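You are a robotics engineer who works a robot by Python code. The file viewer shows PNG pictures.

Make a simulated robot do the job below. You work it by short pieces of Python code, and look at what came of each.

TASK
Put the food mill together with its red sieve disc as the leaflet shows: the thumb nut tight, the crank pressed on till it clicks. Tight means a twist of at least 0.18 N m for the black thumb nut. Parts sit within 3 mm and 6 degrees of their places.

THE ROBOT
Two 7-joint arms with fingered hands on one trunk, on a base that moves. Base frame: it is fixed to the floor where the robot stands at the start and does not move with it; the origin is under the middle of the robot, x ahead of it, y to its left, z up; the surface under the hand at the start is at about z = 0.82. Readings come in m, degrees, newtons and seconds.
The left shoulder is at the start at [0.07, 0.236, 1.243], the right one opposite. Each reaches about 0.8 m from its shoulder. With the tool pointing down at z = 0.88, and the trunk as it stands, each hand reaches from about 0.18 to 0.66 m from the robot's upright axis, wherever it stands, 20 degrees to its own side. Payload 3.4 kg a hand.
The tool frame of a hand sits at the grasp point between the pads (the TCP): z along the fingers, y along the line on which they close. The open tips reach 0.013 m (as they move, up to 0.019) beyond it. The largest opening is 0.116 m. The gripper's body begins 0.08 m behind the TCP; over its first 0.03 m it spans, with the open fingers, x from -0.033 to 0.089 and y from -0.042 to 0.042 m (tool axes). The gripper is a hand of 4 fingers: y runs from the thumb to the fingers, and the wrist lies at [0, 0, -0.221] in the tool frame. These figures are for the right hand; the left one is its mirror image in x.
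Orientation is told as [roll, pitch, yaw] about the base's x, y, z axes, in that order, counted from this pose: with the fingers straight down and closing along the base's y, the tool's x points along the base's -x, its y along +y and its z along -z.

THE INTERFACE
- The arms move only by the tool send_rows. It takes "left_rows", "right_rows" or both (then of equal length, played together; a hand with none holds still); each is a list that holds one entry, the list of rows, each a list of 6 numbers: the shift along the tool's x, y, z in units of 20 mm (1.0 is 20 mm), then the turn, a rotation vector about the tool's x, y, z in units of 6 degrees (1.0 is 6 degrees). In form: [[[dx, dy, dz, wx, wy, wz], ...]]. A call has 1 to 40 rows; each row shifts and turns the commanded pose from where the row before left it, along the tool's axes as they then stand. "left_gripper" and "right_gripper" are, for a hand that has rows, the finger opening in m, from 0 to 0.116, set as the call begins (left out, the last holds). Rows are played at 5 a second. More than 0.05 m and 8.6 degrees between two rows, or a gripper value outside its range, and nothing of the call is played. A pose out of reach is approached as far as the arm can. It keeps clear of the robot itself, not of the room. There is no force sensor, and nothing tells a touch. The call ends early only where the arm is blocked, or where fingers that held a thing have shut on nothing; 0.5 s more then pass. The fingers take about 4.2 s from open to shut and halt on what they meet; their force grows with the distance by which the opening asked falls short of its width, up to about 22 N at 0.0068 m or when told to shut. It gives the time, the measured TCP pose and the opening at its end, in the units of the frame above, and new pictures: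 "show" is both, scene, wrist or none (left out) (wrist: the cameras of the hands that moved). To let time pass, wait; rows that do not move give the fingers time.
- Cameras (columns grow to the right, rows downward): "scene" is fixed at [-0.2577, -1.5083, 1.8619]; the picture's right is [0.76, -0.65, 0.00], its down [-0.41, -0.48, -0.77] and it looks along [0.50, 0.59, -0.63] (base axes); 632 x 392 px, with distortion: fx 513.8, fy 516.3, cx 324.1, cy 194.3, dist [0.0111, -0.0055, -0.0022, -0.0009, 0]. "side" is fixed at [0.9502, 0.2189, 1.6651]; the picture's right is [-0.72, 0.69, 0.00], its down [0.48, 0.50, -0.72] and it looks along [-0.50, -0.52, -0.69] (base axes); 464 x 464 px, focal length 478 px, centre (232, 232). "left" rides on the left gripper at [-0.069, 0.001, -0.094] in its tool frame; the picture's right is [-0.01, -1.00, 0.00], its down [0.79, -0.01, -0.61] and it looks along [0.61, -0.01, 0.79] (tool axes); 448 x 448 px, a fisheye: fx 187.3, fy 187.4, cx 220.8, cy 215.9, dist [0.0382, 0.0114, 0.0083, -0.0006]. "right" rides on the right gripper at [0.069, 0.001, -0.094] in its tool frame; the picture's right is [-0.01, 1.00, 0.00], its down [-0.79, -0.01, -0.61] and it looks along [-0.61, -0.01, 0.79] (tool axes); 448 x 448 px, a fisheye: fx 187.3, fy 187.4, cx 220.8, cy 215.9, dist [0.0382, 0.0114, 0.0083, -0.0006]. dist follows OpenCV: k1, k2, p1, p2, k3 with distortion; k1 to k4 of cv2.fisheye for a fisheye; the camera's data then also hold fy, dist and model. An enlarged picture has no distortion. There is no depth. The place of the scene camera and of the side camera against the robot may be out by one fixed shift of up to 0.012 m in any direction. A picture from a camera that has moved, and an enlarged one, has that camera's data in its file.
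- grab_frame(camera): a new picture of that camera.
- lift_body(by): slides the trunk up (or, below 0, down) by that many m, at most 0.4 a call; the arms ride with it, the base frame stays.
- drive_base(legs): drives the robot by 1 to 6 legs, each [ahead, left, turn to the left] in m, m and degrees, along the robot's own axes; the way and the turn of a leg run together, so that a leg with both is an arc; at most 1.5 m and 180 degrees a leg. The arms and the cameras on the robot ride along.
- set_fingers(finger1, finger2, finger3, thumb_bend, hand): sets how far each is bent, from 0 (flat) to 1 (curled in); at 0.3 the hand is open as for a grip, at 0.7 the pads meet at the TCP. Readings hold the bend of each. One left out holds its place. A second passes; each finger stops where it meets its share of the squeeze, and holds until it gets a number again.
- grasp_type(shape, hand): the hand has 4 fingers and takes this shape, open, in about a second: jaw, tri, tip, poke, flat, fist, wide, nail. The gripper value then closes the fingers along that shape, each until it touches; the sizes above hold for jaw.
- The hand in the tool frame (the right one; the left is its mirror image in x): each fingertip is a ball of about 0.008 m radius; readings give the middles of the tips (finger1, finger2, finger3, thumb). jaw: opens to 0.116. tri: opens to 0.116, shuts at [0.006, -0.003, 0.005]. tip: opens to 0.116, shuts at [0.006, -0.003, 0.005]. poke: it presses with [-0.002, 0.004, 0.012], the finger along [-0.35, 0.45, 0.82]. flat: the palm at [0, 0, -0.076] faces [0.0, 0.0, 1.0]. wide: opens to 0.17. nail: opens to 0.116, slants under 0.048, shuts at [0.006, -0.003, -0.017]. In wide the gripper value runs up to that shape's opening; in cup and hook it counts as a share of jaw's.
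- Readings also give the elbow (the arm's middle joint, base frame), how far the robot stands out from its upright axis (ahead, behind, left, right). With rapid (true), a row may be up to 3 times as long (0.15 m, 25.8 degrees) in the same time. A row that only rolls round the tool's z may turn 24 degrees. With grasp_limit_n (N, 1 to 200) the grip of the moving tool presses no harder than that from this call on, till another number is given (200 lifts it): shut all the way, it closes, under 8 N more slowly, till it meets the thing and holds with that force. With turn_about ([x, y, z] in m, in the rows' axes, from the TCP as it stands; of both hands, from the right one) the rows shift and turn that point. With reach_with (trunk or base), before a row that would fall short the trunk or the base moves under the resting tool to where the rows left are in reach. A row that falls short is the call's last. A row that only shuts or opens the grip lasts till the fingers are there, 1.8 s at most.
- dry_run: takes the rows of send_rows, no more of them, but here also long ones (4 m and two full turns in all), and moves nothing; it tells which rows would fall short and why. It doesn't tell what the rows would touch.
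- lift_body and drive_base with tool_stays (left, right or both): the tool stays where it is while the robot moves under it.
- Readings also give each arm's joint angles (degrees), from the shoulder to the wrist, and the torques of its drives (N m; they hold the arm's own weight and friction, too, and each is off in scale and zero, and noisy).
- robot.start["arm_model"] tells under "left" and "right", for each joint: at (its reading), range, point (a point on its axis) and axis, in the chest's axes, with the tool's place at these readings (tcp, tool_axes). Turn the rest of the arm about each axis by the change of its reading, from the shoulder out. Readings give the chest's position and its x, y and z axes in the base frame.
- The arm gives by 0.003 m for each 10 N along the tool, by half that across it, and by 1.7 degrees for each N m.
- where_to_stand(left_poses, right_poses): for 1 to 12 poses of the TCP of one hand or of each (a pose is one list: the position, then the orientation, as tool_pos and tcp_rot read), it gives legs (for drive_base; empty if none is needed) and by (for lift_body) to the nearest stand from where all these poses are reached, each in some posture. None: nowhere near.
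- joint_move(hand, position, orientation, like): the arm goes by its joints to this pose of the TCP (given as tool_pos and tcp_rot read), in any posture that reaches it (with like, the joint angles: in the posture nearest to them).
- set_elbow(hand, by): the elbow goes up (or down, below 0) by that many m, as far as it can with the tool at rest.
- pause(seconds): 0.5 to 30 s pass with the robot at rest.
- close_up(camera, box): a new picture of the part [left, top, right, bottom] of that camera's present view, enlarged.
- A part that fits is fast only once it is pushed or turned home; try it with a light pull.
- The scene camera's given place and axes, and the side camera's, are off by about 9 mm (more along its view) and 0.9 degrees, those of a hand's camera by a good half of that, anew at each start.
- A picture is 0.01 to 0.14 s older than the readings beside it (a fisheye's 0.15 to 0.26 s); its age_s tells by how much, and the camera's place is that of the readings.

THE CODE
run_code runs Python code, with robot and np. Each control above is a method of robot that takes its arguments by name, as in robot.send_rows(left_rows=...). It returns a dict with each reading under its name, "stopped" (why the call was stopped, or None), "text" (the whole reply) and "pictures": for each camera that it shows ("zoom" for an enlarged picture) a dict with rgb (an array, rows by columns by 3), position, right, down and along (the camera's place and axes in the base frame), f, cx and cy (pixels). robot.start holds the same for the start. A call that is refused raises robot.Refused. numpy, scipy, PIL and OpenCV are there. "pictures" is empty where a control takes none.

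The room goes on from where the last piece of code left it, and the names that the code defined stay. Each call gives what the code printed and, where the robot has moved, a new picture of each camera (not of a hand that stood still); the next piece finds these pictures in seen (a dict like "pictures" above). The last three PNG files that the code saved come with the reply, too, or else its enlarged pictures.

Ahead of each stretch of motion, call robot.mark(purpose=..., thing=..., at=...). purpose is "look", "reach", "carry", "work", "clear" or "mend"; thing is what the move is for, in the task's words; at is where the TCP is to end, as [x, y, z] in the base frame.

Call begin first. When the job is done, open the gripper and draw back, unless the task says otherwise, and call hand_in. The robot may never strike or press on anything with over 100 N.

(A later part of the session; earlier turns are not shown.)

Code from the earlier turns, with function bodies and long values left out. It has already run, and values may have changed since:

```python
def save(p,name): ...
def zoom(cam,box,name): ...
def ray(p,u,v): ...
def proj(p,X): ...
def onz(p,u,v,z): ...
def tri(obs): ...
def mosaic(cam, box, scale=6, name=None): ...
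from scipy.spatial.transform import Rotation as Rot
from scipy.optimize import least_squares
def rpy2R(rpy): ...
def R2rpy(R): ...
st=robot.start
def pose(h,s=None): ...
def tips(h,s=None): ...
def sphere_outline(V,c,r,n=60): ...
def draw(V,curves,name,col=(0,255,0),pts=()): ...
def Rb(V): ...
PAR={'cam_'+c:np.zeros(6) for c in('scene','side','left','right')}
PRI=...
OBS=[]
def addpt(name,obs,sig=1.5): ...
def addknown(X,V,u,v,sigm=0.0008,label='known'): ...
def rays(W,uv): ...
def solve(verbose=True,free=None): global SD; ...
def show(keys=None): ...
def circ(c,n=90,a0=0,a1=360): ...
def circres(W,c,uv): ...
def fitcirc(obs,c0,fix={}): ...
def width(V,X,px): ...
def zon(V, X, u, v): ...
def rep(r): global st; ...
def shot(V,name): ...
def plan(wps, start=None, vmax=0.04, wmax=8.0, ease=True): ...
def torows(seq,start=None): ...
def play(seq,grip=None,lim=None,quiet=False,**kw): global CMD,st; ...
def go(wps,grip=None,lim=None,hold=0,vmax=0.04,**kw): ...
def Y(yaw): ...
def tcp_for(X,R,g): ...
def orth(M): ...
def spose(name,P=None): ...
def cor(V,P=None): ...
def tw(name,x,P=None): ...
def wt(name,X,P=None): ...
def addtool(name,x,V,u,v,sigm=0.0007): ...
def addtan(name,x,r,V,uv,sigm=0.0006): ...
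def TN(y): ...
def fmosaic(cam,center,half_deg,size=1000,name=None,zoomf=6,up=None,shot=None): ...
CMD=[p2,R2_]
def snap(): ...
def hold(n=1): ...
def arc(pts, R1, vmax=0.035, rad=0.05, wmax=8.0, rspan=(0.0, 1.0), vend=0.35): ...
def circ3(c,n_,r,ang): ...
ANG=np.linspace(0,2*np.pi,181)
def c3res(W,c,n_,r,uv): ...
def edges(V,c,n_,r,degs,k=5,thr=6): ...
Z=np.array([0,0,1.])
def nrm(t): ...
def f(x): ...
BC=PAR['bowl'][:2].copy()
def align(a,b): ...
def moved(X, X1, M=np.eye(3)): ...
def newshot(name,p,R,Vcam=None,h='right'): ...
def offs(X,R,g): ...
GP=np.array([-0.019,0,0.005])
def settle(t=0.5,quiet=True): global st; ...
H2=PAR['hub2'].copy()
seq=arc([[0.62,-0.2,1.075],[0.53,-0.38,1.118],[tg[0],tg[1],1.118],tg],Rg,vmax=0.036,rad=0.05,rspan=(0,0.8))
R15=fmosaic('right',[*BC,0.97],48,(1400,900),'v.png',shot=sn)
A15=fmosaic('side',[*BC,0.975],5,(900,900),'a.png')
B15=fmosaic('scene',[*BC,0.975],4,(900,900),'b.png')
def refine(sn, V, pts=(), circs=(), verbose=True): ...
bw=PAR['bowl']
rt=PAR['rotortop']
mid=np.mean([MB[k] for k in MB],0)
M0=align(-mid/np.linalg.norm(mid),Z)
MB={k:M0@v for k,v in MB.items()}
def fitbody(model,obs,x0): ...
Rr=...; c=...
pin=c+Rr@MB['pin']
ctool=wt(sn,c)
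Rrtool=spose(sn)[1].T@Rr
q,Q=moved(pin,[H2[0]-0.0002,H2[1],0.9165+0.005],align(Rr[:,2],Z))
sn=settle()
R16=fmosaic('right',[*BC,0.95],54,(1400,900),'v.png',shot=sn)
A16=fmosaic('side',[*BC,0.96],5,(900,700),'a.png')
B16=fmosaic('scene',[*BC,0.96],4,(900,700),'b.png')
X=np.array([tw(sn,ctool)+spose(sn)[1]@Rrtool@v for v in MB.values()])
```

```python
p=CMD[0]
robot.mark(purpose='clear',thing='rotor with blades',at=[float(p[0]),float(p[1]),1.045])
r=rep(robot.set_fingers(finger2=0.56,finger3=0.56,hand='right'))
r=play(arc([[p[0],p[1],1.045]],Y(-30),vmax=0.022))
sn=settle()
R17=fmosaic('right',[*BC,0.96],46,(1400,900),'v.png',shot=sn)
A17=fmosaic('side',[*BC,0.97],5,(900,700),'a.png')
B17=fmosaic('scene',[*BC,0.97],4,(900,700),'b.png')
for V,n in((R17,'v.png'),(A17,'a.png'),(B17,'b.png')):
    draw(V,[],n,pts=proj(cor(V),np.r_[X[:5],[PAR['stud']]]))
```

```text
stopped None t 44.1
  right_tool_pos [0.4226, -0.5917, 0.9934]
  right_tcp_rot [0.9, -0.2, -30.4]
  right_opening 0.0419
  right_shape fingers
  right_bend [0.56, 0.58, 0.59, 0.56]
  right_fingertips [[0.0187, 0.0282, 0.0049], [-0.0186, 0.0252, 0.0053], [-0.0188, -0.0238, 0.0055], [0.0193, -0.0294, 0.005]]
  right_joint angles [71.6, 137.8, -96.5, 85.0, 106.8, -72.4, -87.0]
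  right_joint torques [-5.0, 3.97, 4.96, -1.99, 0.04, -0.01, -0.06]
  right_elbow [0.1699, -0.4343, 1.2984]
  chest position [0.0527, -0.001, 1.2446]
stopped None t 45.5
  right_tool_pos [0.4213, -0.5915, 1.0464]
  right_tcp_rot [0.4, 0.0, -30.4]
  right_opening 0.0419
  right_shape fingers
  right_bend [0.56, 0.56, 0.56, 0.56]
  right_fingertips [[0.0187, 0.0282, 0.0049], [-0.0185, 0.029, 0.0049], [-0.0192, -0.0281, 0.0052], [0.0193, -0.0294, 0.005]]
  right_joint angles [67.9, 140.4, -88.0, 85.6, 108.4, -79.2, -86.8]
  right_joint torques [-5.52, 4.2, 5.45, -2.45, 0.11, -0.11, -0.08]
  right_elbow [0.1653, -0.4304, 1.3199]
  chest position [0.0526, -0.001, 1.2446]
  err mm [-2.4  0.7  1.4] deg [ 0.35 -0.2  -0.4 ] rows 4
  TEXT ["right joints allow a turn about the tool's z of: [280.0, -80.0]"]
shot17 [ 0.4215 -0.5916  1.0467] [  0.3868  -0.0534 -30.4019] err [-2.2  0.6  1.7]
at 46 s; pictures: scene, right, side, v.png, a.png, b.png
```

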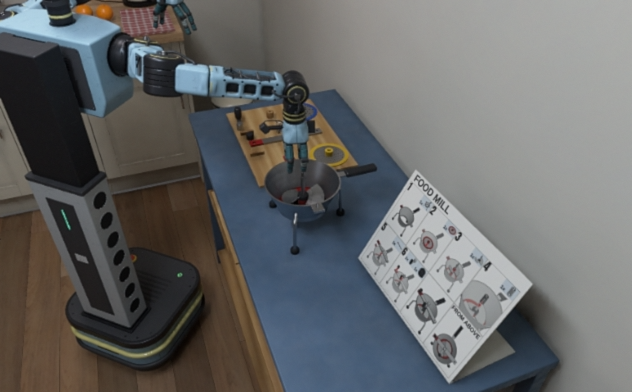

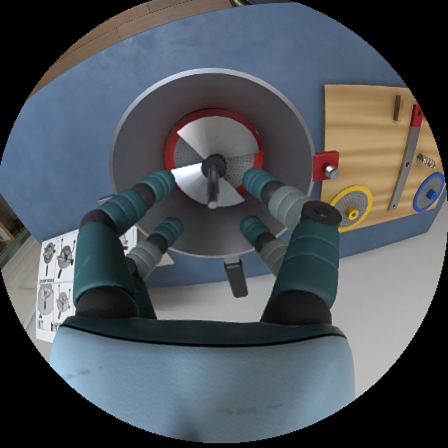

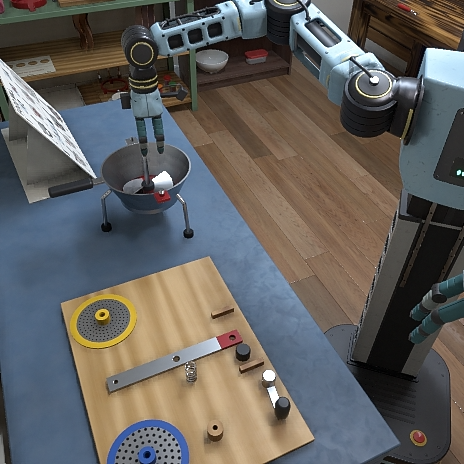

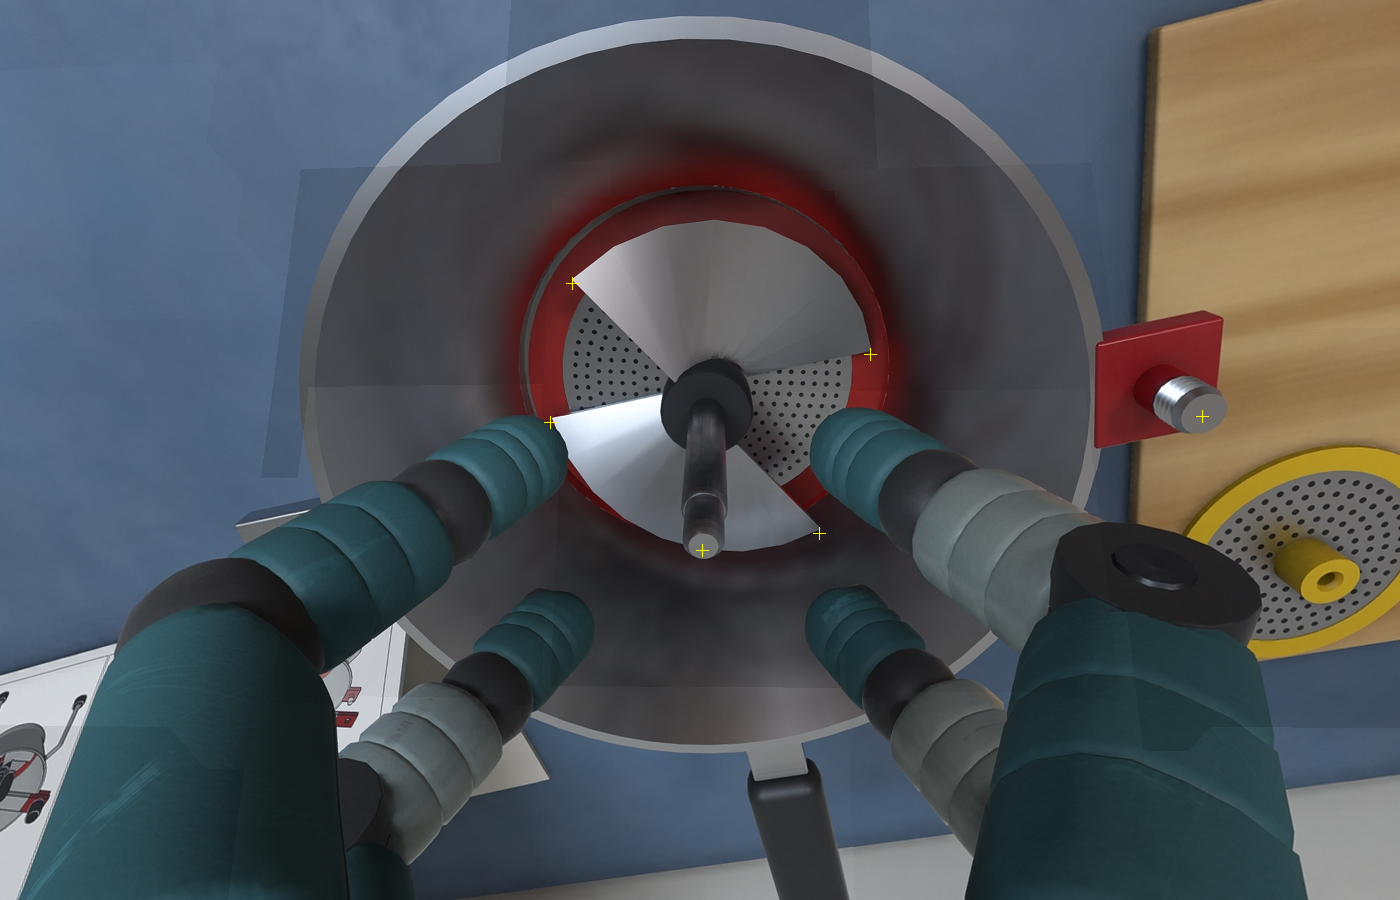

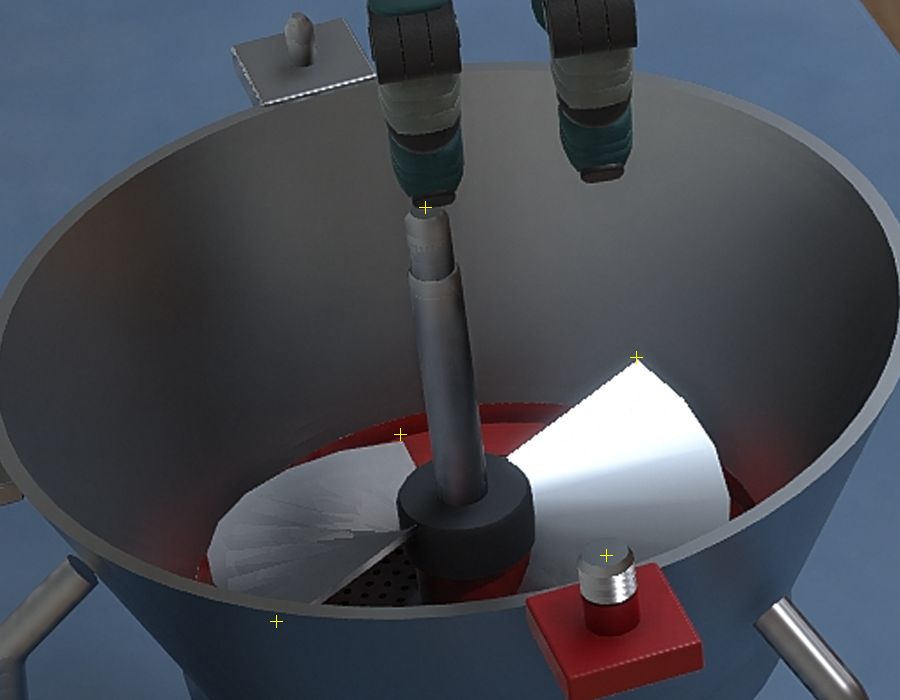

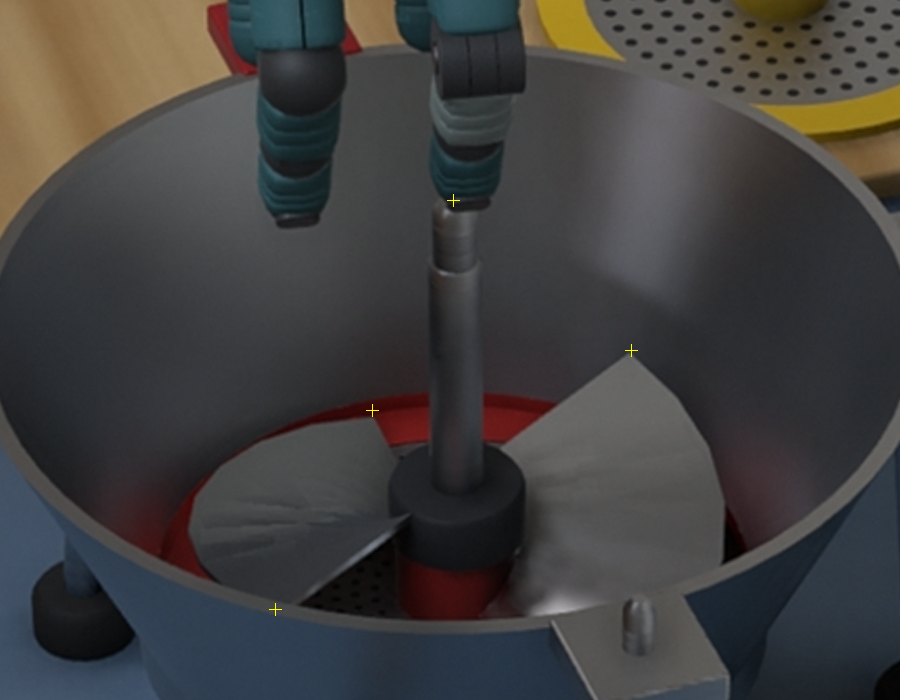

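```python
refine(sn,R17,[(PAR['stud'],(1203.5,412),1.5),(PAR['yelhub'],(1330,580),1.5),(PAR['tab1'],(1223,318),2.5),(PAR['tab3'],(236,526),2.5)],[(bw[:3],bw[3],[(315,380),(1091,385),(700,745),(700,39)]),(bw[:3],bw[4],[(300,380),(700,753),(700,15)])])
c,Rr=fitbody(MB,[(R17,'top',(703.5,546),1.5),(R17,'bl1',(573,279),1.5),(R17,'bl2',(871,350),1.5),(R17,'bl4',(820,530),1.5),(R17,'bl3',(552,419),2),(A17,'bl3',(402,441),1.5),(A17,'bl1',(639,360),1.5),(B17,'bl4',(631,354),1.5),(B17,'bl2',(372,417),1.5),(A17,'top',(426.5,211),2),(B17,'top',(454,204),(1.5,10))],[*BC,1.01,0,0,-0.53])
print(c,Rot.from_matrix(Rr).as_euler('xyz',degrees=True)); SH=c.copy()
sp=PAR['springtop']; Rg=Y(-20)
tg=offs([sp[0],sp[1],0.862],Rg,GP)
robot.mark(purpose='reach',thing='spring',at=tg.tolist())
e=np.array([0.0005,-0.001,0.0015])
seq=arc([[0.52,-0.42,1.045],tg+[-0.01,-0.02,0.11],tg+[0,0,0.06]-e,tg+[0,0,0.022]-e],Rg,vmax=0.045,rad=0.04)
r=play(seq)
sn=settle()
R18=fmosaic('right',sp-[0,0,0.02],42,(1200,900),'v.png',shot=sn)
ks=('springtop','bluehub','barmid','barsmall','barred')
draw(R18,[proj(cor(R18),circ([*sp,0.0105])),proj(cor(R18),circ([*sp[:2],0.83,0.0105]))],'v.png',pts=proj(cor(R18),np.array([PAR[k] for k in ks])))
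print(proj(cor(R18),np.array([PAR[k] for k in ks])))
```

```text
refined shot17 [ 0.4222 -0.5921  1.0465] [  0.4006  -0.0761 -30.4351] [ 0.5  0.2 -0.2  0.7 -0.1 -0.3  0.4 -0.2 -0.2 -0.5 -0.4  0.1  0.5 -0.1 -0.6  1.1 -0.9 -0.3  0.  -0.3 -0.4]
[-0.1 -0.9  0.   0.  -0.1  0.3 -0.5 -0.9 -0.3 -0.4 -0.2 -1.4 -1.   0.8 -0.4  0.4 -0.1 -1.8 -0.6  0.7  0.  -0. ]
[ 0.44   -0.6015  1.01  ] [ -0.117    0.0283 -30.624 ]
stopped None t 50.7
  right_tool_pos [0.6518, -0.1608, 0.8887]
  right_tcp_rot [0.2, -0.2, -20.2]
  right_opening 0.0419
  right_shape fingers
  right_bend [0.56, 0.56, 0.56, 0.56]
  right_fingertips [[0.0187, 0.0282, 0.0049], [-0.0185, 0.029, 0.0049], [-0.0192, -0.0281, 0.0052], [0.0193, -0.0294, 0.005]]
  right_joint angles [49.5, 73.8, -64.4, 92.4, 78.4, -76.6, -23.3]
  right_joint torques [7.84, 6.3, 5.31, 1.06, 0.09, 0.08, -0.09]
  right_elbow [0.4218, -0.352, 1.1873]
  chest position [0.054, 0.0, 1.2411]
  err mm [ 0.  -1.2  1.2] deg [ 0.12 -0.26 -0.2 ] rows 21
  TEXT ["right joints allow a turn about the tool's z of: [190.0, -140.0]"]
shot18 [ 0.6513 -0.162   0.8892] [  0.113   -0.217  -20.2046] err [-0.5 -2.4  1.7]
[[ 598.5755  502.1094]
 [ 944.8782  731.9581]
 [ 427.6609  461.4596]
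 [ 489.1689  724.9031]
 [ 294.0161 -110.1218]]
at 51 s; pictures: scene, right, side, v.png
```

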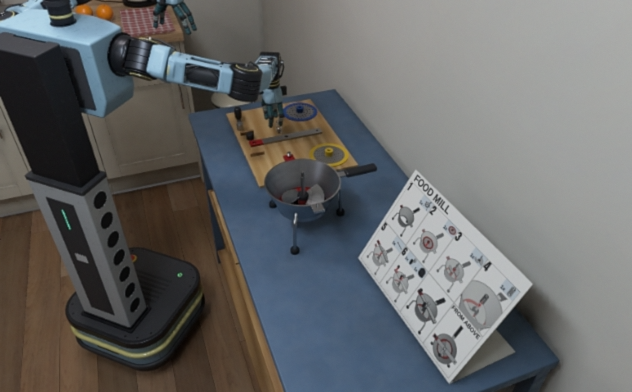

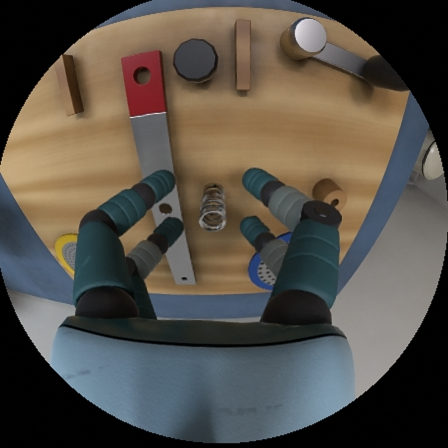

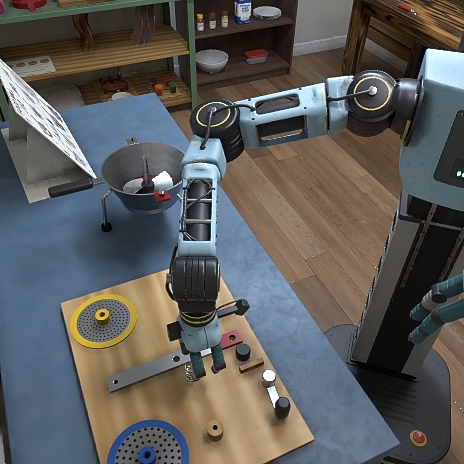

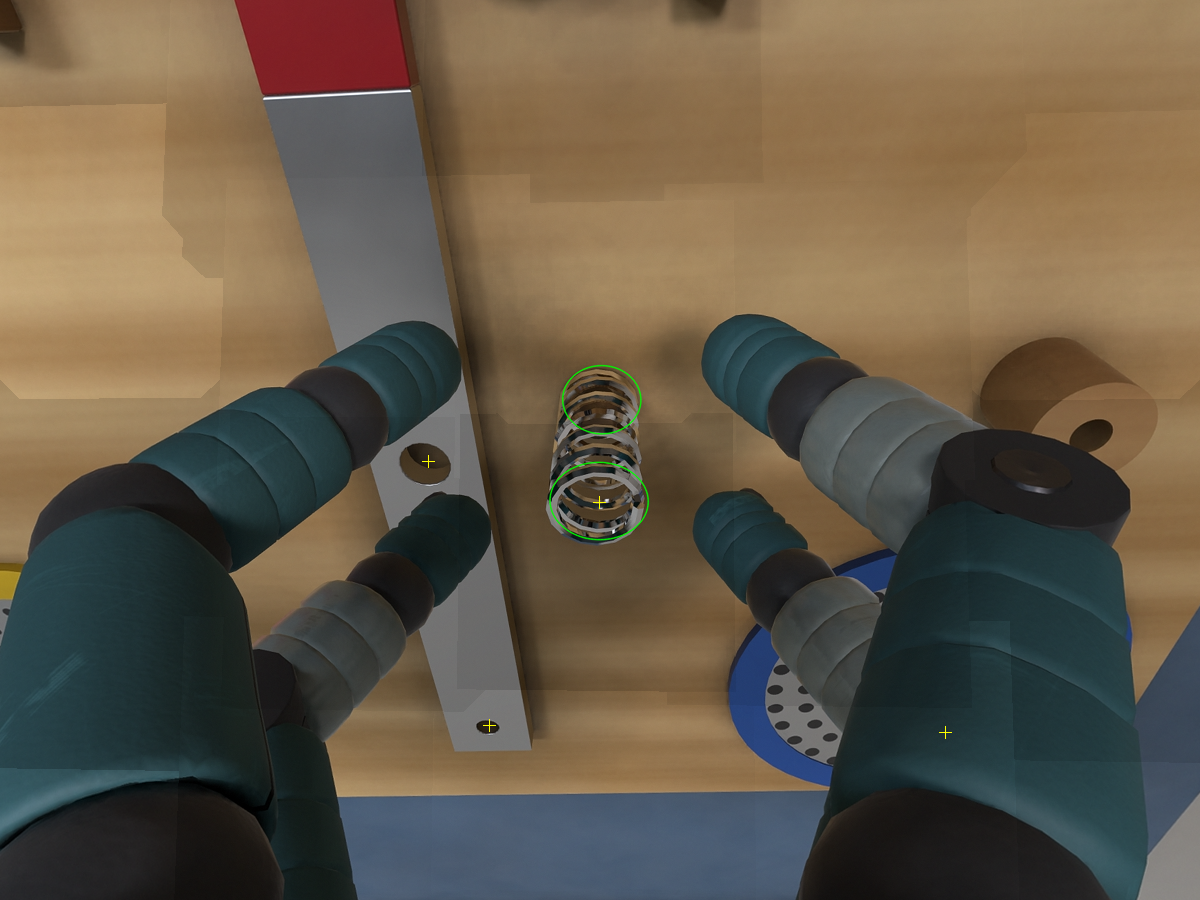

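```python
for k,uv,s in[('barmid',(425.5,464),1.5),('barsmall',(487.5,727),1.5),('barc3',(263,98),2),('barc4',(411,90),2),('barc5',(455,751),2),('barc6',(531,751),2),('springtop',(595.5,506),2)]: addpt(k,[(R18,*uv)],s)
def act(): return [k for k in PAR if not k.startswith('shot') or any(o[0].get('shot')==k for o in OBS)]
solve(free=act()); show(['cam_right','springtop','barmid','barsmall','barred','stud','pin',sn]); sp=PAR['springtop']; print(wt(sn,sp))
q,Q=moved(tw(sn,GP),[sp[0],sp[1],0.862],Rg@spose(sn)[1].T)
r=play(arc([q],Q,vmax=0.012))
sn=settle()
V=fmosaic('right',sp-[0,0,0.02],30,(1000,800),'v.png',shot=sn)
draw(V,[proj(cor(V),circ([*sp,0.0105])),proj(cor(V),circ([*sp[:2],0.83,0.0105]))],'v.png',pts=proj(cor(V),np.array([PAR[k] for k in ks]))); print(wt(sn,sp))
```

```text
cost 64.81627788838495 784
cam_right [ 5.7  1.8 -2.2  5.5 10.7  5.8] [0.2 0.2 0.3 1.2 1.3 1.1]
springtop [ 670.2 -167.3  874.1] [0.6 0.5 0.7]
barmid [ 666.9 -216.9  837.5] [0.5 0.5 0.5]
barsmall [ 780.2 -256.1  837.5] [0.6 0.5 0.5]
barred [ 553.1 -177.7  837.5] [0.4 0.4 0.5]
stud [ 477.3 -488.4  997.1] [0.4 0.4 0.4]
pin [ 398.5 -715.9  991.6] [0.6 0.6 0.7]
shot18 [-0.8 -0.2  0.  -1.3  0.4 -0.3] [0.4 0.4 0.5 1.4 1.3 1.3]
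[-0.02   0.001  0.015]
stopped None t 52.1
  right_tool_pos [0.6521, -0.161, 0.8669]
  right_tcp_rot [-0.2, 0.1, -19.7]
  right_opening 0.0419
  right_shape fingers
  right_bend [0.56, 0.56, 0.56, 0.56]
  right_fingertips [[0.0187, 0.0282, 0.0049], [-0.0185, 0.029, 0.0049], [-0.0192, -0.0281, 0.0052], [0.0193, -0.0294, 0.005]]
  right_joint angles [48.0, 71.6, -65.2, 89.4, 77.3, -74.8, -24.6]
  right_joint torques [7.72, 6.51, 5.36, 0.64, 0.13, 0.04, -0.03]
  right_elbow [0.4244, -0.3478, 1.1764]
  chest position [0.0542, 0.0, 1.2412]
  err mm [-1.  -1.9  1.3] deg [-0.11 -0.07  0.09] rows 2
  TEXT ["right joints allow a turn about the tool's z of: [200.0, -140.0]"]
shot19 [ 0.6516 -0.1622  0.8672] [ -0.2678   0.0765 -19.9663] err [-1.5 -3.1  1.6]
[-0.0192  0.0015 -0.0069]
at 53 s; pictures: scene, right, side, v.png
```

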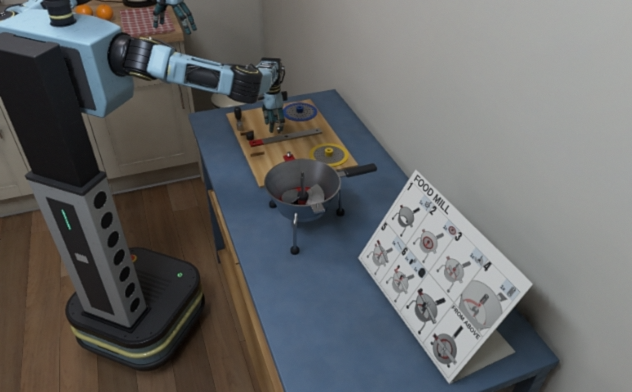

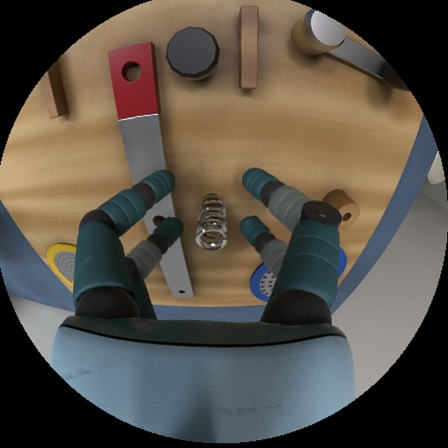

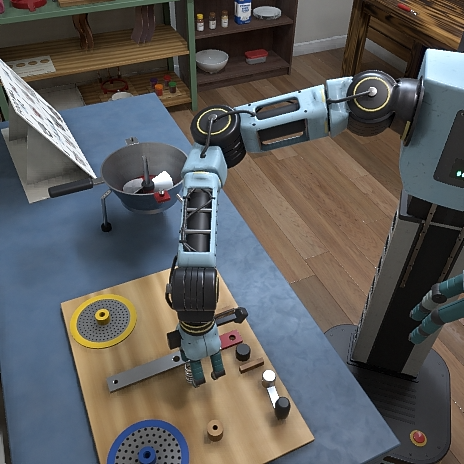

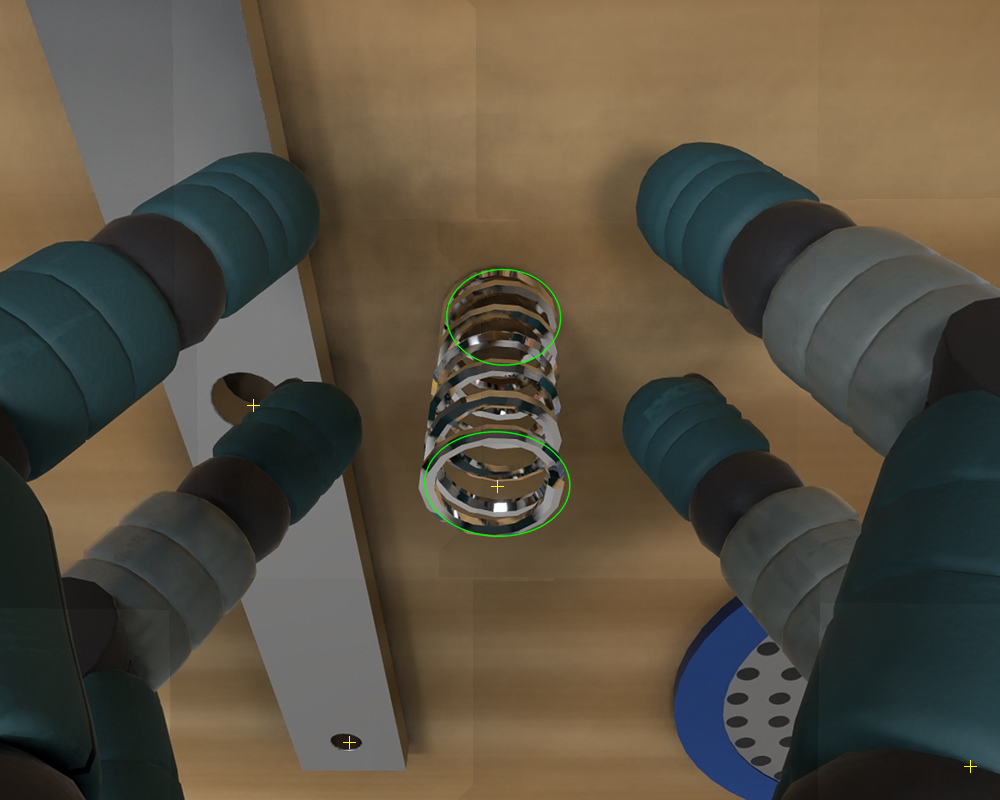

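```python
r=robot.set_fingers(finger2=0.70,finger3=0.70,hand='right')
sn=settle(quiet=False)
f2,f3=np.array(st['right_fingertips'])[1:3]
assert 0.028<f2[1]-f3[1]<0.038
robot.mark(purpose='carry',thing='spring',at=[0.423,-0.592,0.97])
p,R=CMD
r=go([(p+[0,0,0.016],R,0.008),(p+[0,0,0.046],R,0.015)])
sn=snap()
V=fmosaic('right',tw(sn,[-0.019,0,0.01]),25,(800,700),'v.png',shot=sn)
B=fmosaic('scene',[*sp[:2],0.885],2.2,(700,700),'b.png')
```

```text
stopped None t 54.5
  right_tool_pos [0.652, -0.161, 0.8673]
  right_tcp_rot [-0.2, 0.1, -20.0]
  right_opening 0.0419
  right_shape fingers
  right_bend [0.56, 0.63, 0.64, 0.56]
  right_fingertips [[0.0187, 0.0282, 0.0049], [-0.0189, 0.0183, 0.0058], [-0.0193, -0.0156, 0.0064], [0.0193, -0.0294, 0.005]]
  right_joint angles [48.0, 71.7, -65.1, 89.4, 77.4, -74.8, -24.6]
  right_joint torques [8.2, 6.25, 5.47, 0.9, 0.04, -0.05, -0.08]
  right_elbow [0.4244, -0.3478, 1.1764]
  chest position [0.054, 0.0, 1.2412]
shot20 [ 0.6516 -0.1622  0.8673] [ -0.2641   0.0761 -19.9662] err [-1.5 -3.1  1.7]
stopped None t 55.8
  right_tool_pos [0.6521, -0.1625, 0.9128]
  right_tcp_rot [-0.2, 0.1, -19.9]
  right_opening 0.0419
  right_shape fingers
  right_bend [0.56, 0.63, 0.64, 0.56]
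  right_fingertips [[0.0187, 0.0282, 0.0049], [-0.0189, 0.0178, 0.0068], [-0.0193, -0.0156, 0.0064], [0.0193, -0.0294, 0.005]]
  right_joint angles [51.0, 74.6, -62.3, 93.6, 79.5, -80.6, -23.8]
  right_joint torques [8.53, 6.1, 5.76, 0.41, 0.12, -0.09, -0.1]
  right_elbow [0.4243, -0.3543, 1.1914]
  chest position [0.0539, 0.0, 1.2411]
  err mm [-1.  -3.4  1.2] deg [-0.11 -0.07 -0.11] rows 4
  TEXT ["right joints allow a turn about the tool's z of: [190.0, -140.0]"]
shot21 [ 0.6523 -0.1616  0.9127] [ -0.1824   0.0278 -19.8675] err [-0.8 -2.6  1.2]
at 56 s; pictures: scene, right, side, v.png, b.png
```

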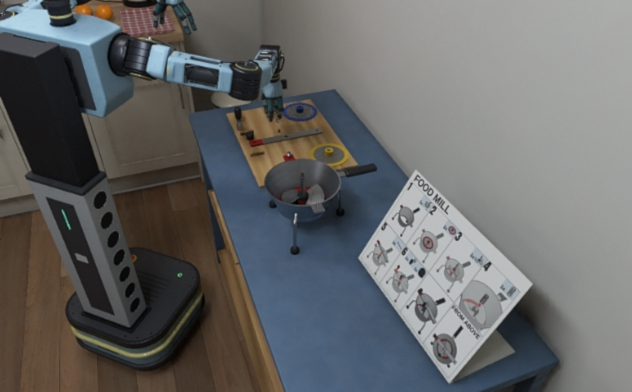

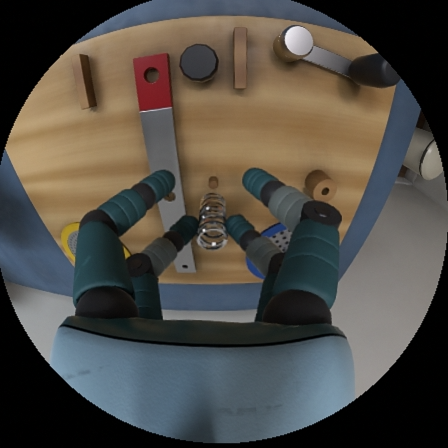

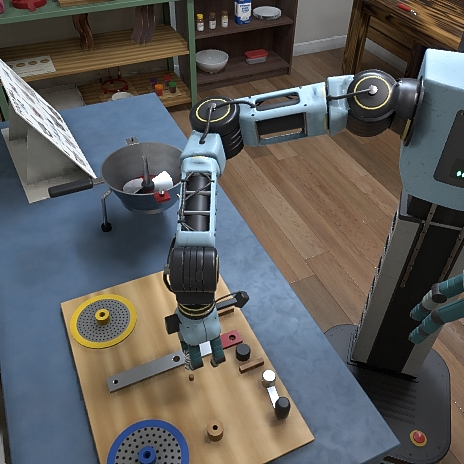

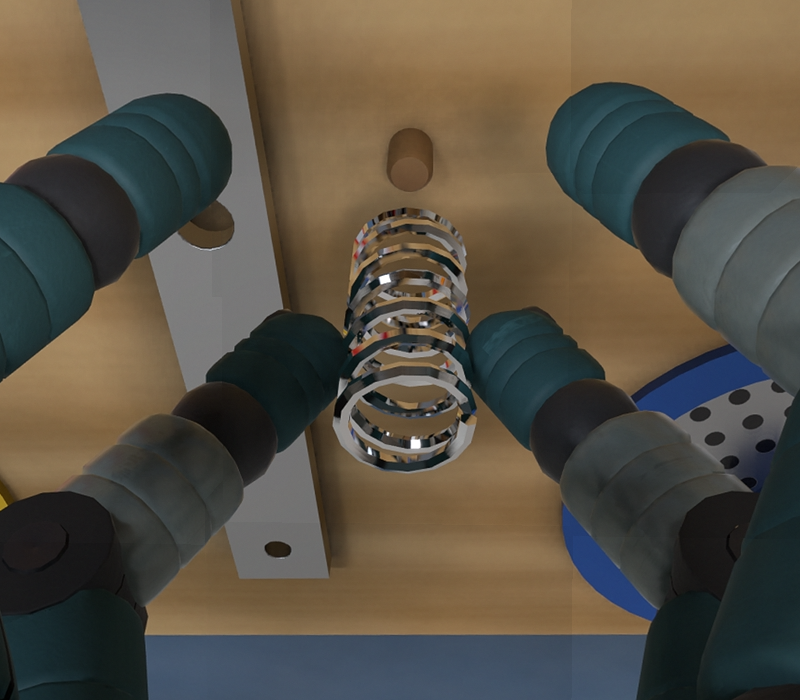

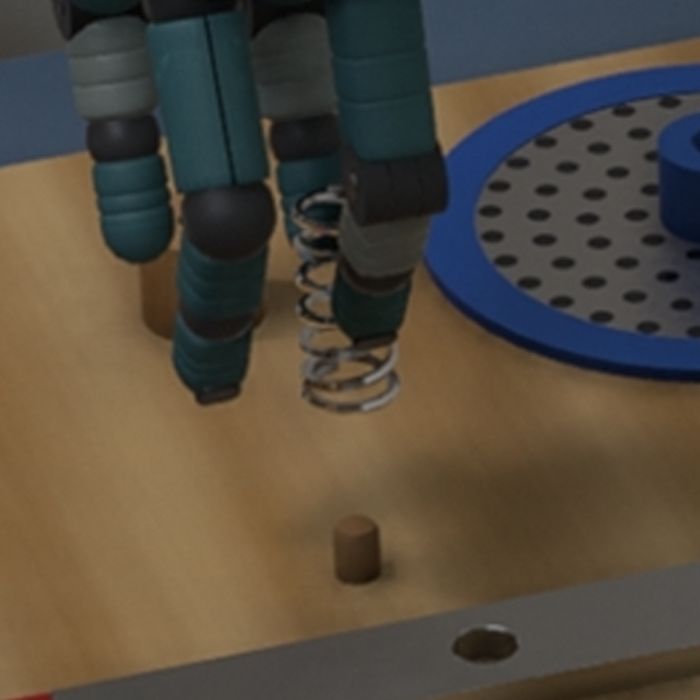

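```python
Rg=Y(-20); tg=offs([SH[0],SH[1],1.057],Rg,[-0.019,0.001,0])-np.array([-0.001,-0.0005,0.0012])
p=CMD[0]
seq=arc([[0.61,-0.25,1.02],[0.53,-0.40,1.08],[tg[0],tg[1],1.08],tg],Rg,vmax=0.045,rad=0.05)
r=play(seq)
sn=settle()
R22=fmosaic('right',[*BC,1.0],42,(1400,900),'v.png',shot=sn)
A22=fmosaic('side',[*BC,1.02],3,(700,700),'a.png')
B22=fmosaic('scene',[*BC,1.02],2.3,(700,700),'b.png')
n_=spose(sn)[1][:,2]
for V,n in((R22,'v.png'),(A22,'a.png'),(B22,'b.png')):
    draw(V,[proj(cor(V),circ3(tw(sn,[-0.019,0.001,z]),n_,0.0105,ANG)) for z in(-0.007,0.037)],n,pts=proj(cor(V),np.array([SH,PAR['stud']])))
    print(proj(cor(V),np.array([SH,PAR['stud'],tw(sn,[-0.019,0.001,0.037]),tw(sn,[-0.019,0.001,-0.007])])))
print(tw(sn,[-0.019,0.001,0.037]))
```

```text
stopped None t 60.5
  right_tool_pos [0.4208, -0.5969, 1.0565]
  right_tcp_rot [0.1, 0.0, -20.2]
  right_opening 0.0419
  right_shape fingers
  right_bend [0.56, 0.63, 0.64, 0.56]
  right_fingertips [[0.0187, 0.0282, 0.0049], [-0.0189, 0.0178, 0.0068], [-0.0193, -0.0156, 0.0064], [0.0193, -0.0294, 0.005]]
  right_joint angles [69.8, 140.3, -86.1, 84.4, 106.5, -82.4, -97.3]
  right_joint torques [-4.7, 4.28, 5.08, -1.74, -0.04, 0.06, -0.03]
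  right_elbow [0.1617, -0.4313, 1.3098]
  chest position [0.0535, -0.001, 1.2414]
  err mm [-2.1 -1.4  0.7] deg [ 0.09 -0.03 -0.2 ] rows 21
  TEXT ["right joints allow a turn about the tool's z of: [290.0, -70.0]"]
shot22 [ 0.421  -0.5964  1.0564] [  0.1145  -0.0145 -20.1999] err [-1.8 -0.9  0.6]
[[ 705.3391  479.3145]
 [1237.7106  424.598 ]
 [ 701.3843  500.8344]
 [ 695.7657  655.3399]]
[[349.0183 403.6636]
 [584.0412 847.9895]
 [345.3797 356.18  ]
 [316.3283 141.9529]]
[[357.6204 392.3585]
 [124.3752  69.0214]
 [354.87   349.4014]
 [353.1122 129.7599]]
[ 0.4392 -0.602   1.0194]
at 61 s; pictures: scene, right, side, v.png, a.png, b.png
```

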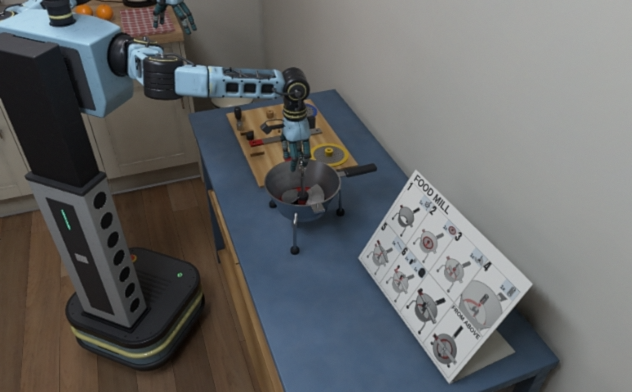

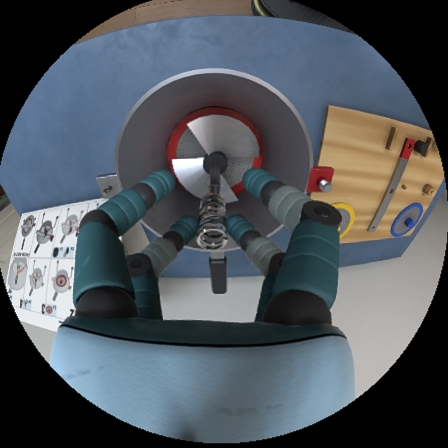

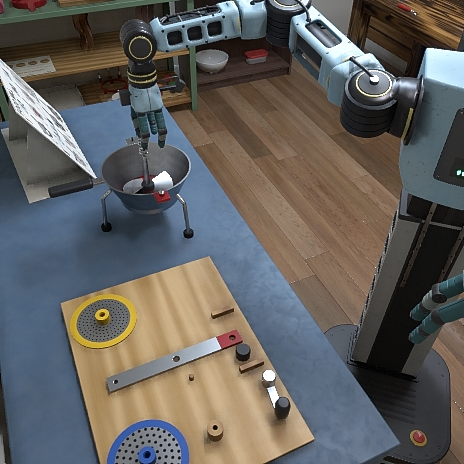

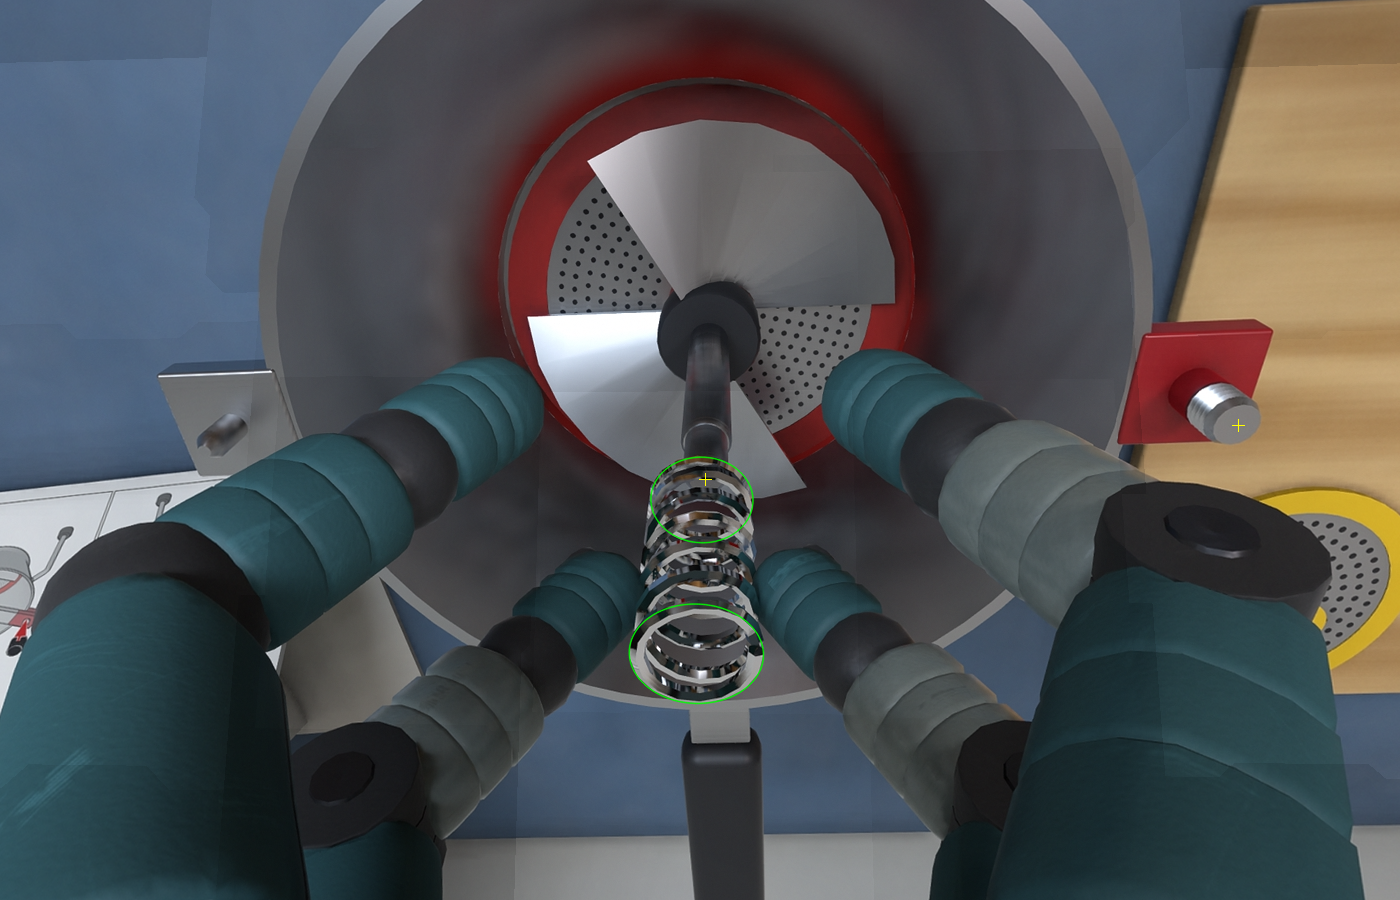

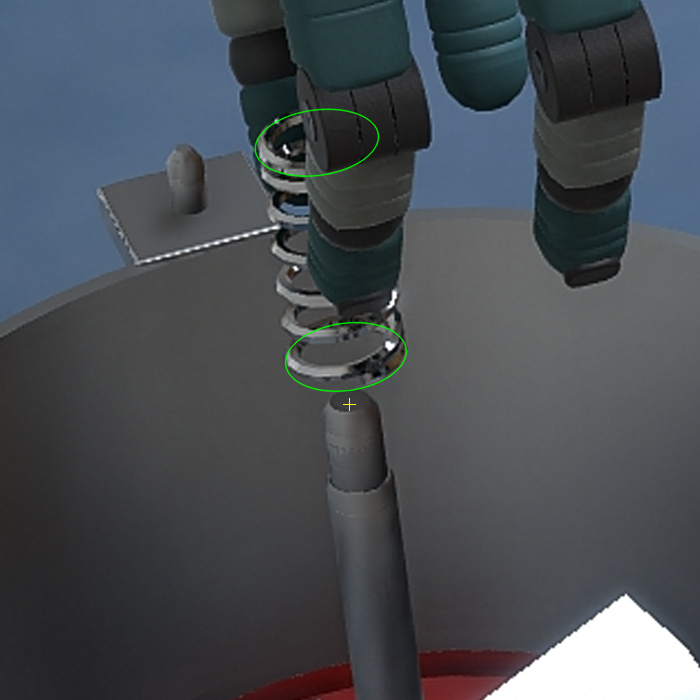

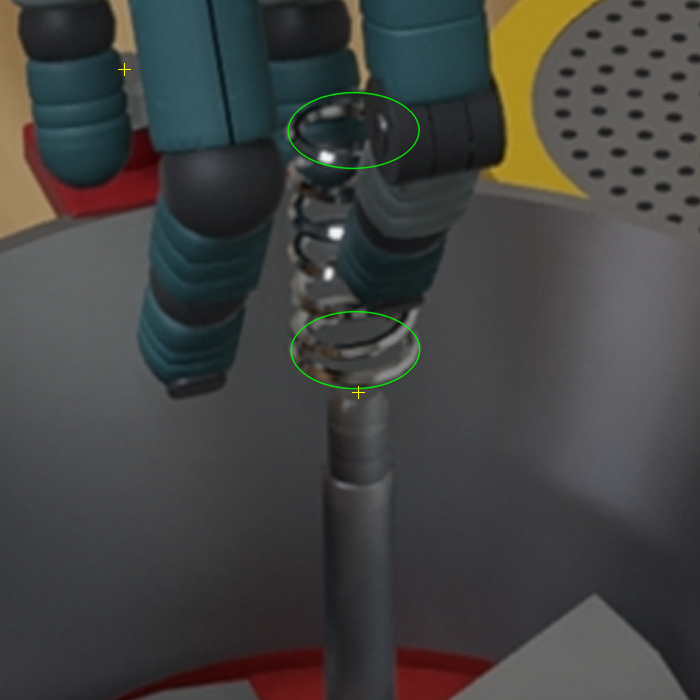

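```python
refine(sn,R22,[(PAR['stud'],(1238.5,424.5),1.5),(PAR['tab1'],(1273,331),2.5),(PAR['tab3'],(158,375),2.5)],[(bw[:3],bw[3],[(276,290),(1135,290)]),(bw[:3],bw[4],[(259,285),(1151,285)])])
q,Q=moved(tw(sn,[-0.019,0.001,0.037]),[SH[0],SH[1],1.014])
seq=plan([(q,Q,0.006),(q-[0,0,0.024],Q,0.005),(q-[0,0,0.074],Q,0.01),(q-[0,0,0.0815],Q,0.004)])
r=play(seq)
sn=settle()
V=fmosaic('right',[*BC,0.96],35,(900,700),'v.png',shot=sn)
A=fmosaic('side',[*BC,0.965],4,(700,700),'a.png')
B=fmosaic('scene',[*BC,0.965],3,(700,700),'b.png')
n_=spose(sn)[1][:,2]; XR=np.array([c+Rr@v for v in MB.values()])[:5]
for W,n in((V,'v.png'),(A,'a.png'),(B,'b.png')):
    draw(W,[proj(cor(W),circ3(tw(sn,[-0.019,0.001,z]),n_,0.0105,ANG)) for z in(-0.007,0.037)],n,pts=proj(cor(W),np.r_[XR,[PAR['stud']]]))
print(tw(sn,[-0.019,0.001,0.037]))
```

```text
refined shot22 [ 0.4211 -0.5963  1.0565] [  0.1078  -0.0108 -20.182 ] [-0.9 -0.1  0.  -0.2  0.2  0.7 -0.2 -0.3  0.4  1.5  0.2  0.1  0.1 -0.1  0.1  0.2]
stopped None t 64.0
  right_tool_pos [0.4222, -0.5956, 0.9701]
  right_tcp_rot [0.1, 0.0, -20.2]
  right_opening 0.0419
  right_shape fingers
  right_bend [0.56, 0.63, 0.64, 0.56]
  right_fingertips [[0.0187, 0.0282, 0.0049], [-0.0189, 0.0178, 0.0068], [-0.0193, -0.0156, 0.0064], [0.0193, -0.0294, 0.005]]
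  right_joint angles [75.7, 136.6, -100.0, 83.9, 103.2, -71.5, -96.7]
  right_joint torques [-4.73, 2.63, 4.88, -1.81, -0.02, 0.06, -0.08]
  right_elbow [0.1726, -0.4401, 1.2812]
  chest position [0.0534, -0.001, 1.2414]
  err mm [-1.4 -0.5  1.3] deg [ 0.09 -0.03 -0.2 ] rows 13
  TEXT ["right joints allow a turn about the tool's z of: [290.0, -70.0]"]
shot23 [ 0.4219 -0.5959  0.9702] [  0.1274  -0.0096 -20.2067] err [-1.7 -0.7  1.4]
[ 0.4401 -0.6014  0.9332]
at 65 s; pictures: scene, right, side, v.png, a.png, b.png
```

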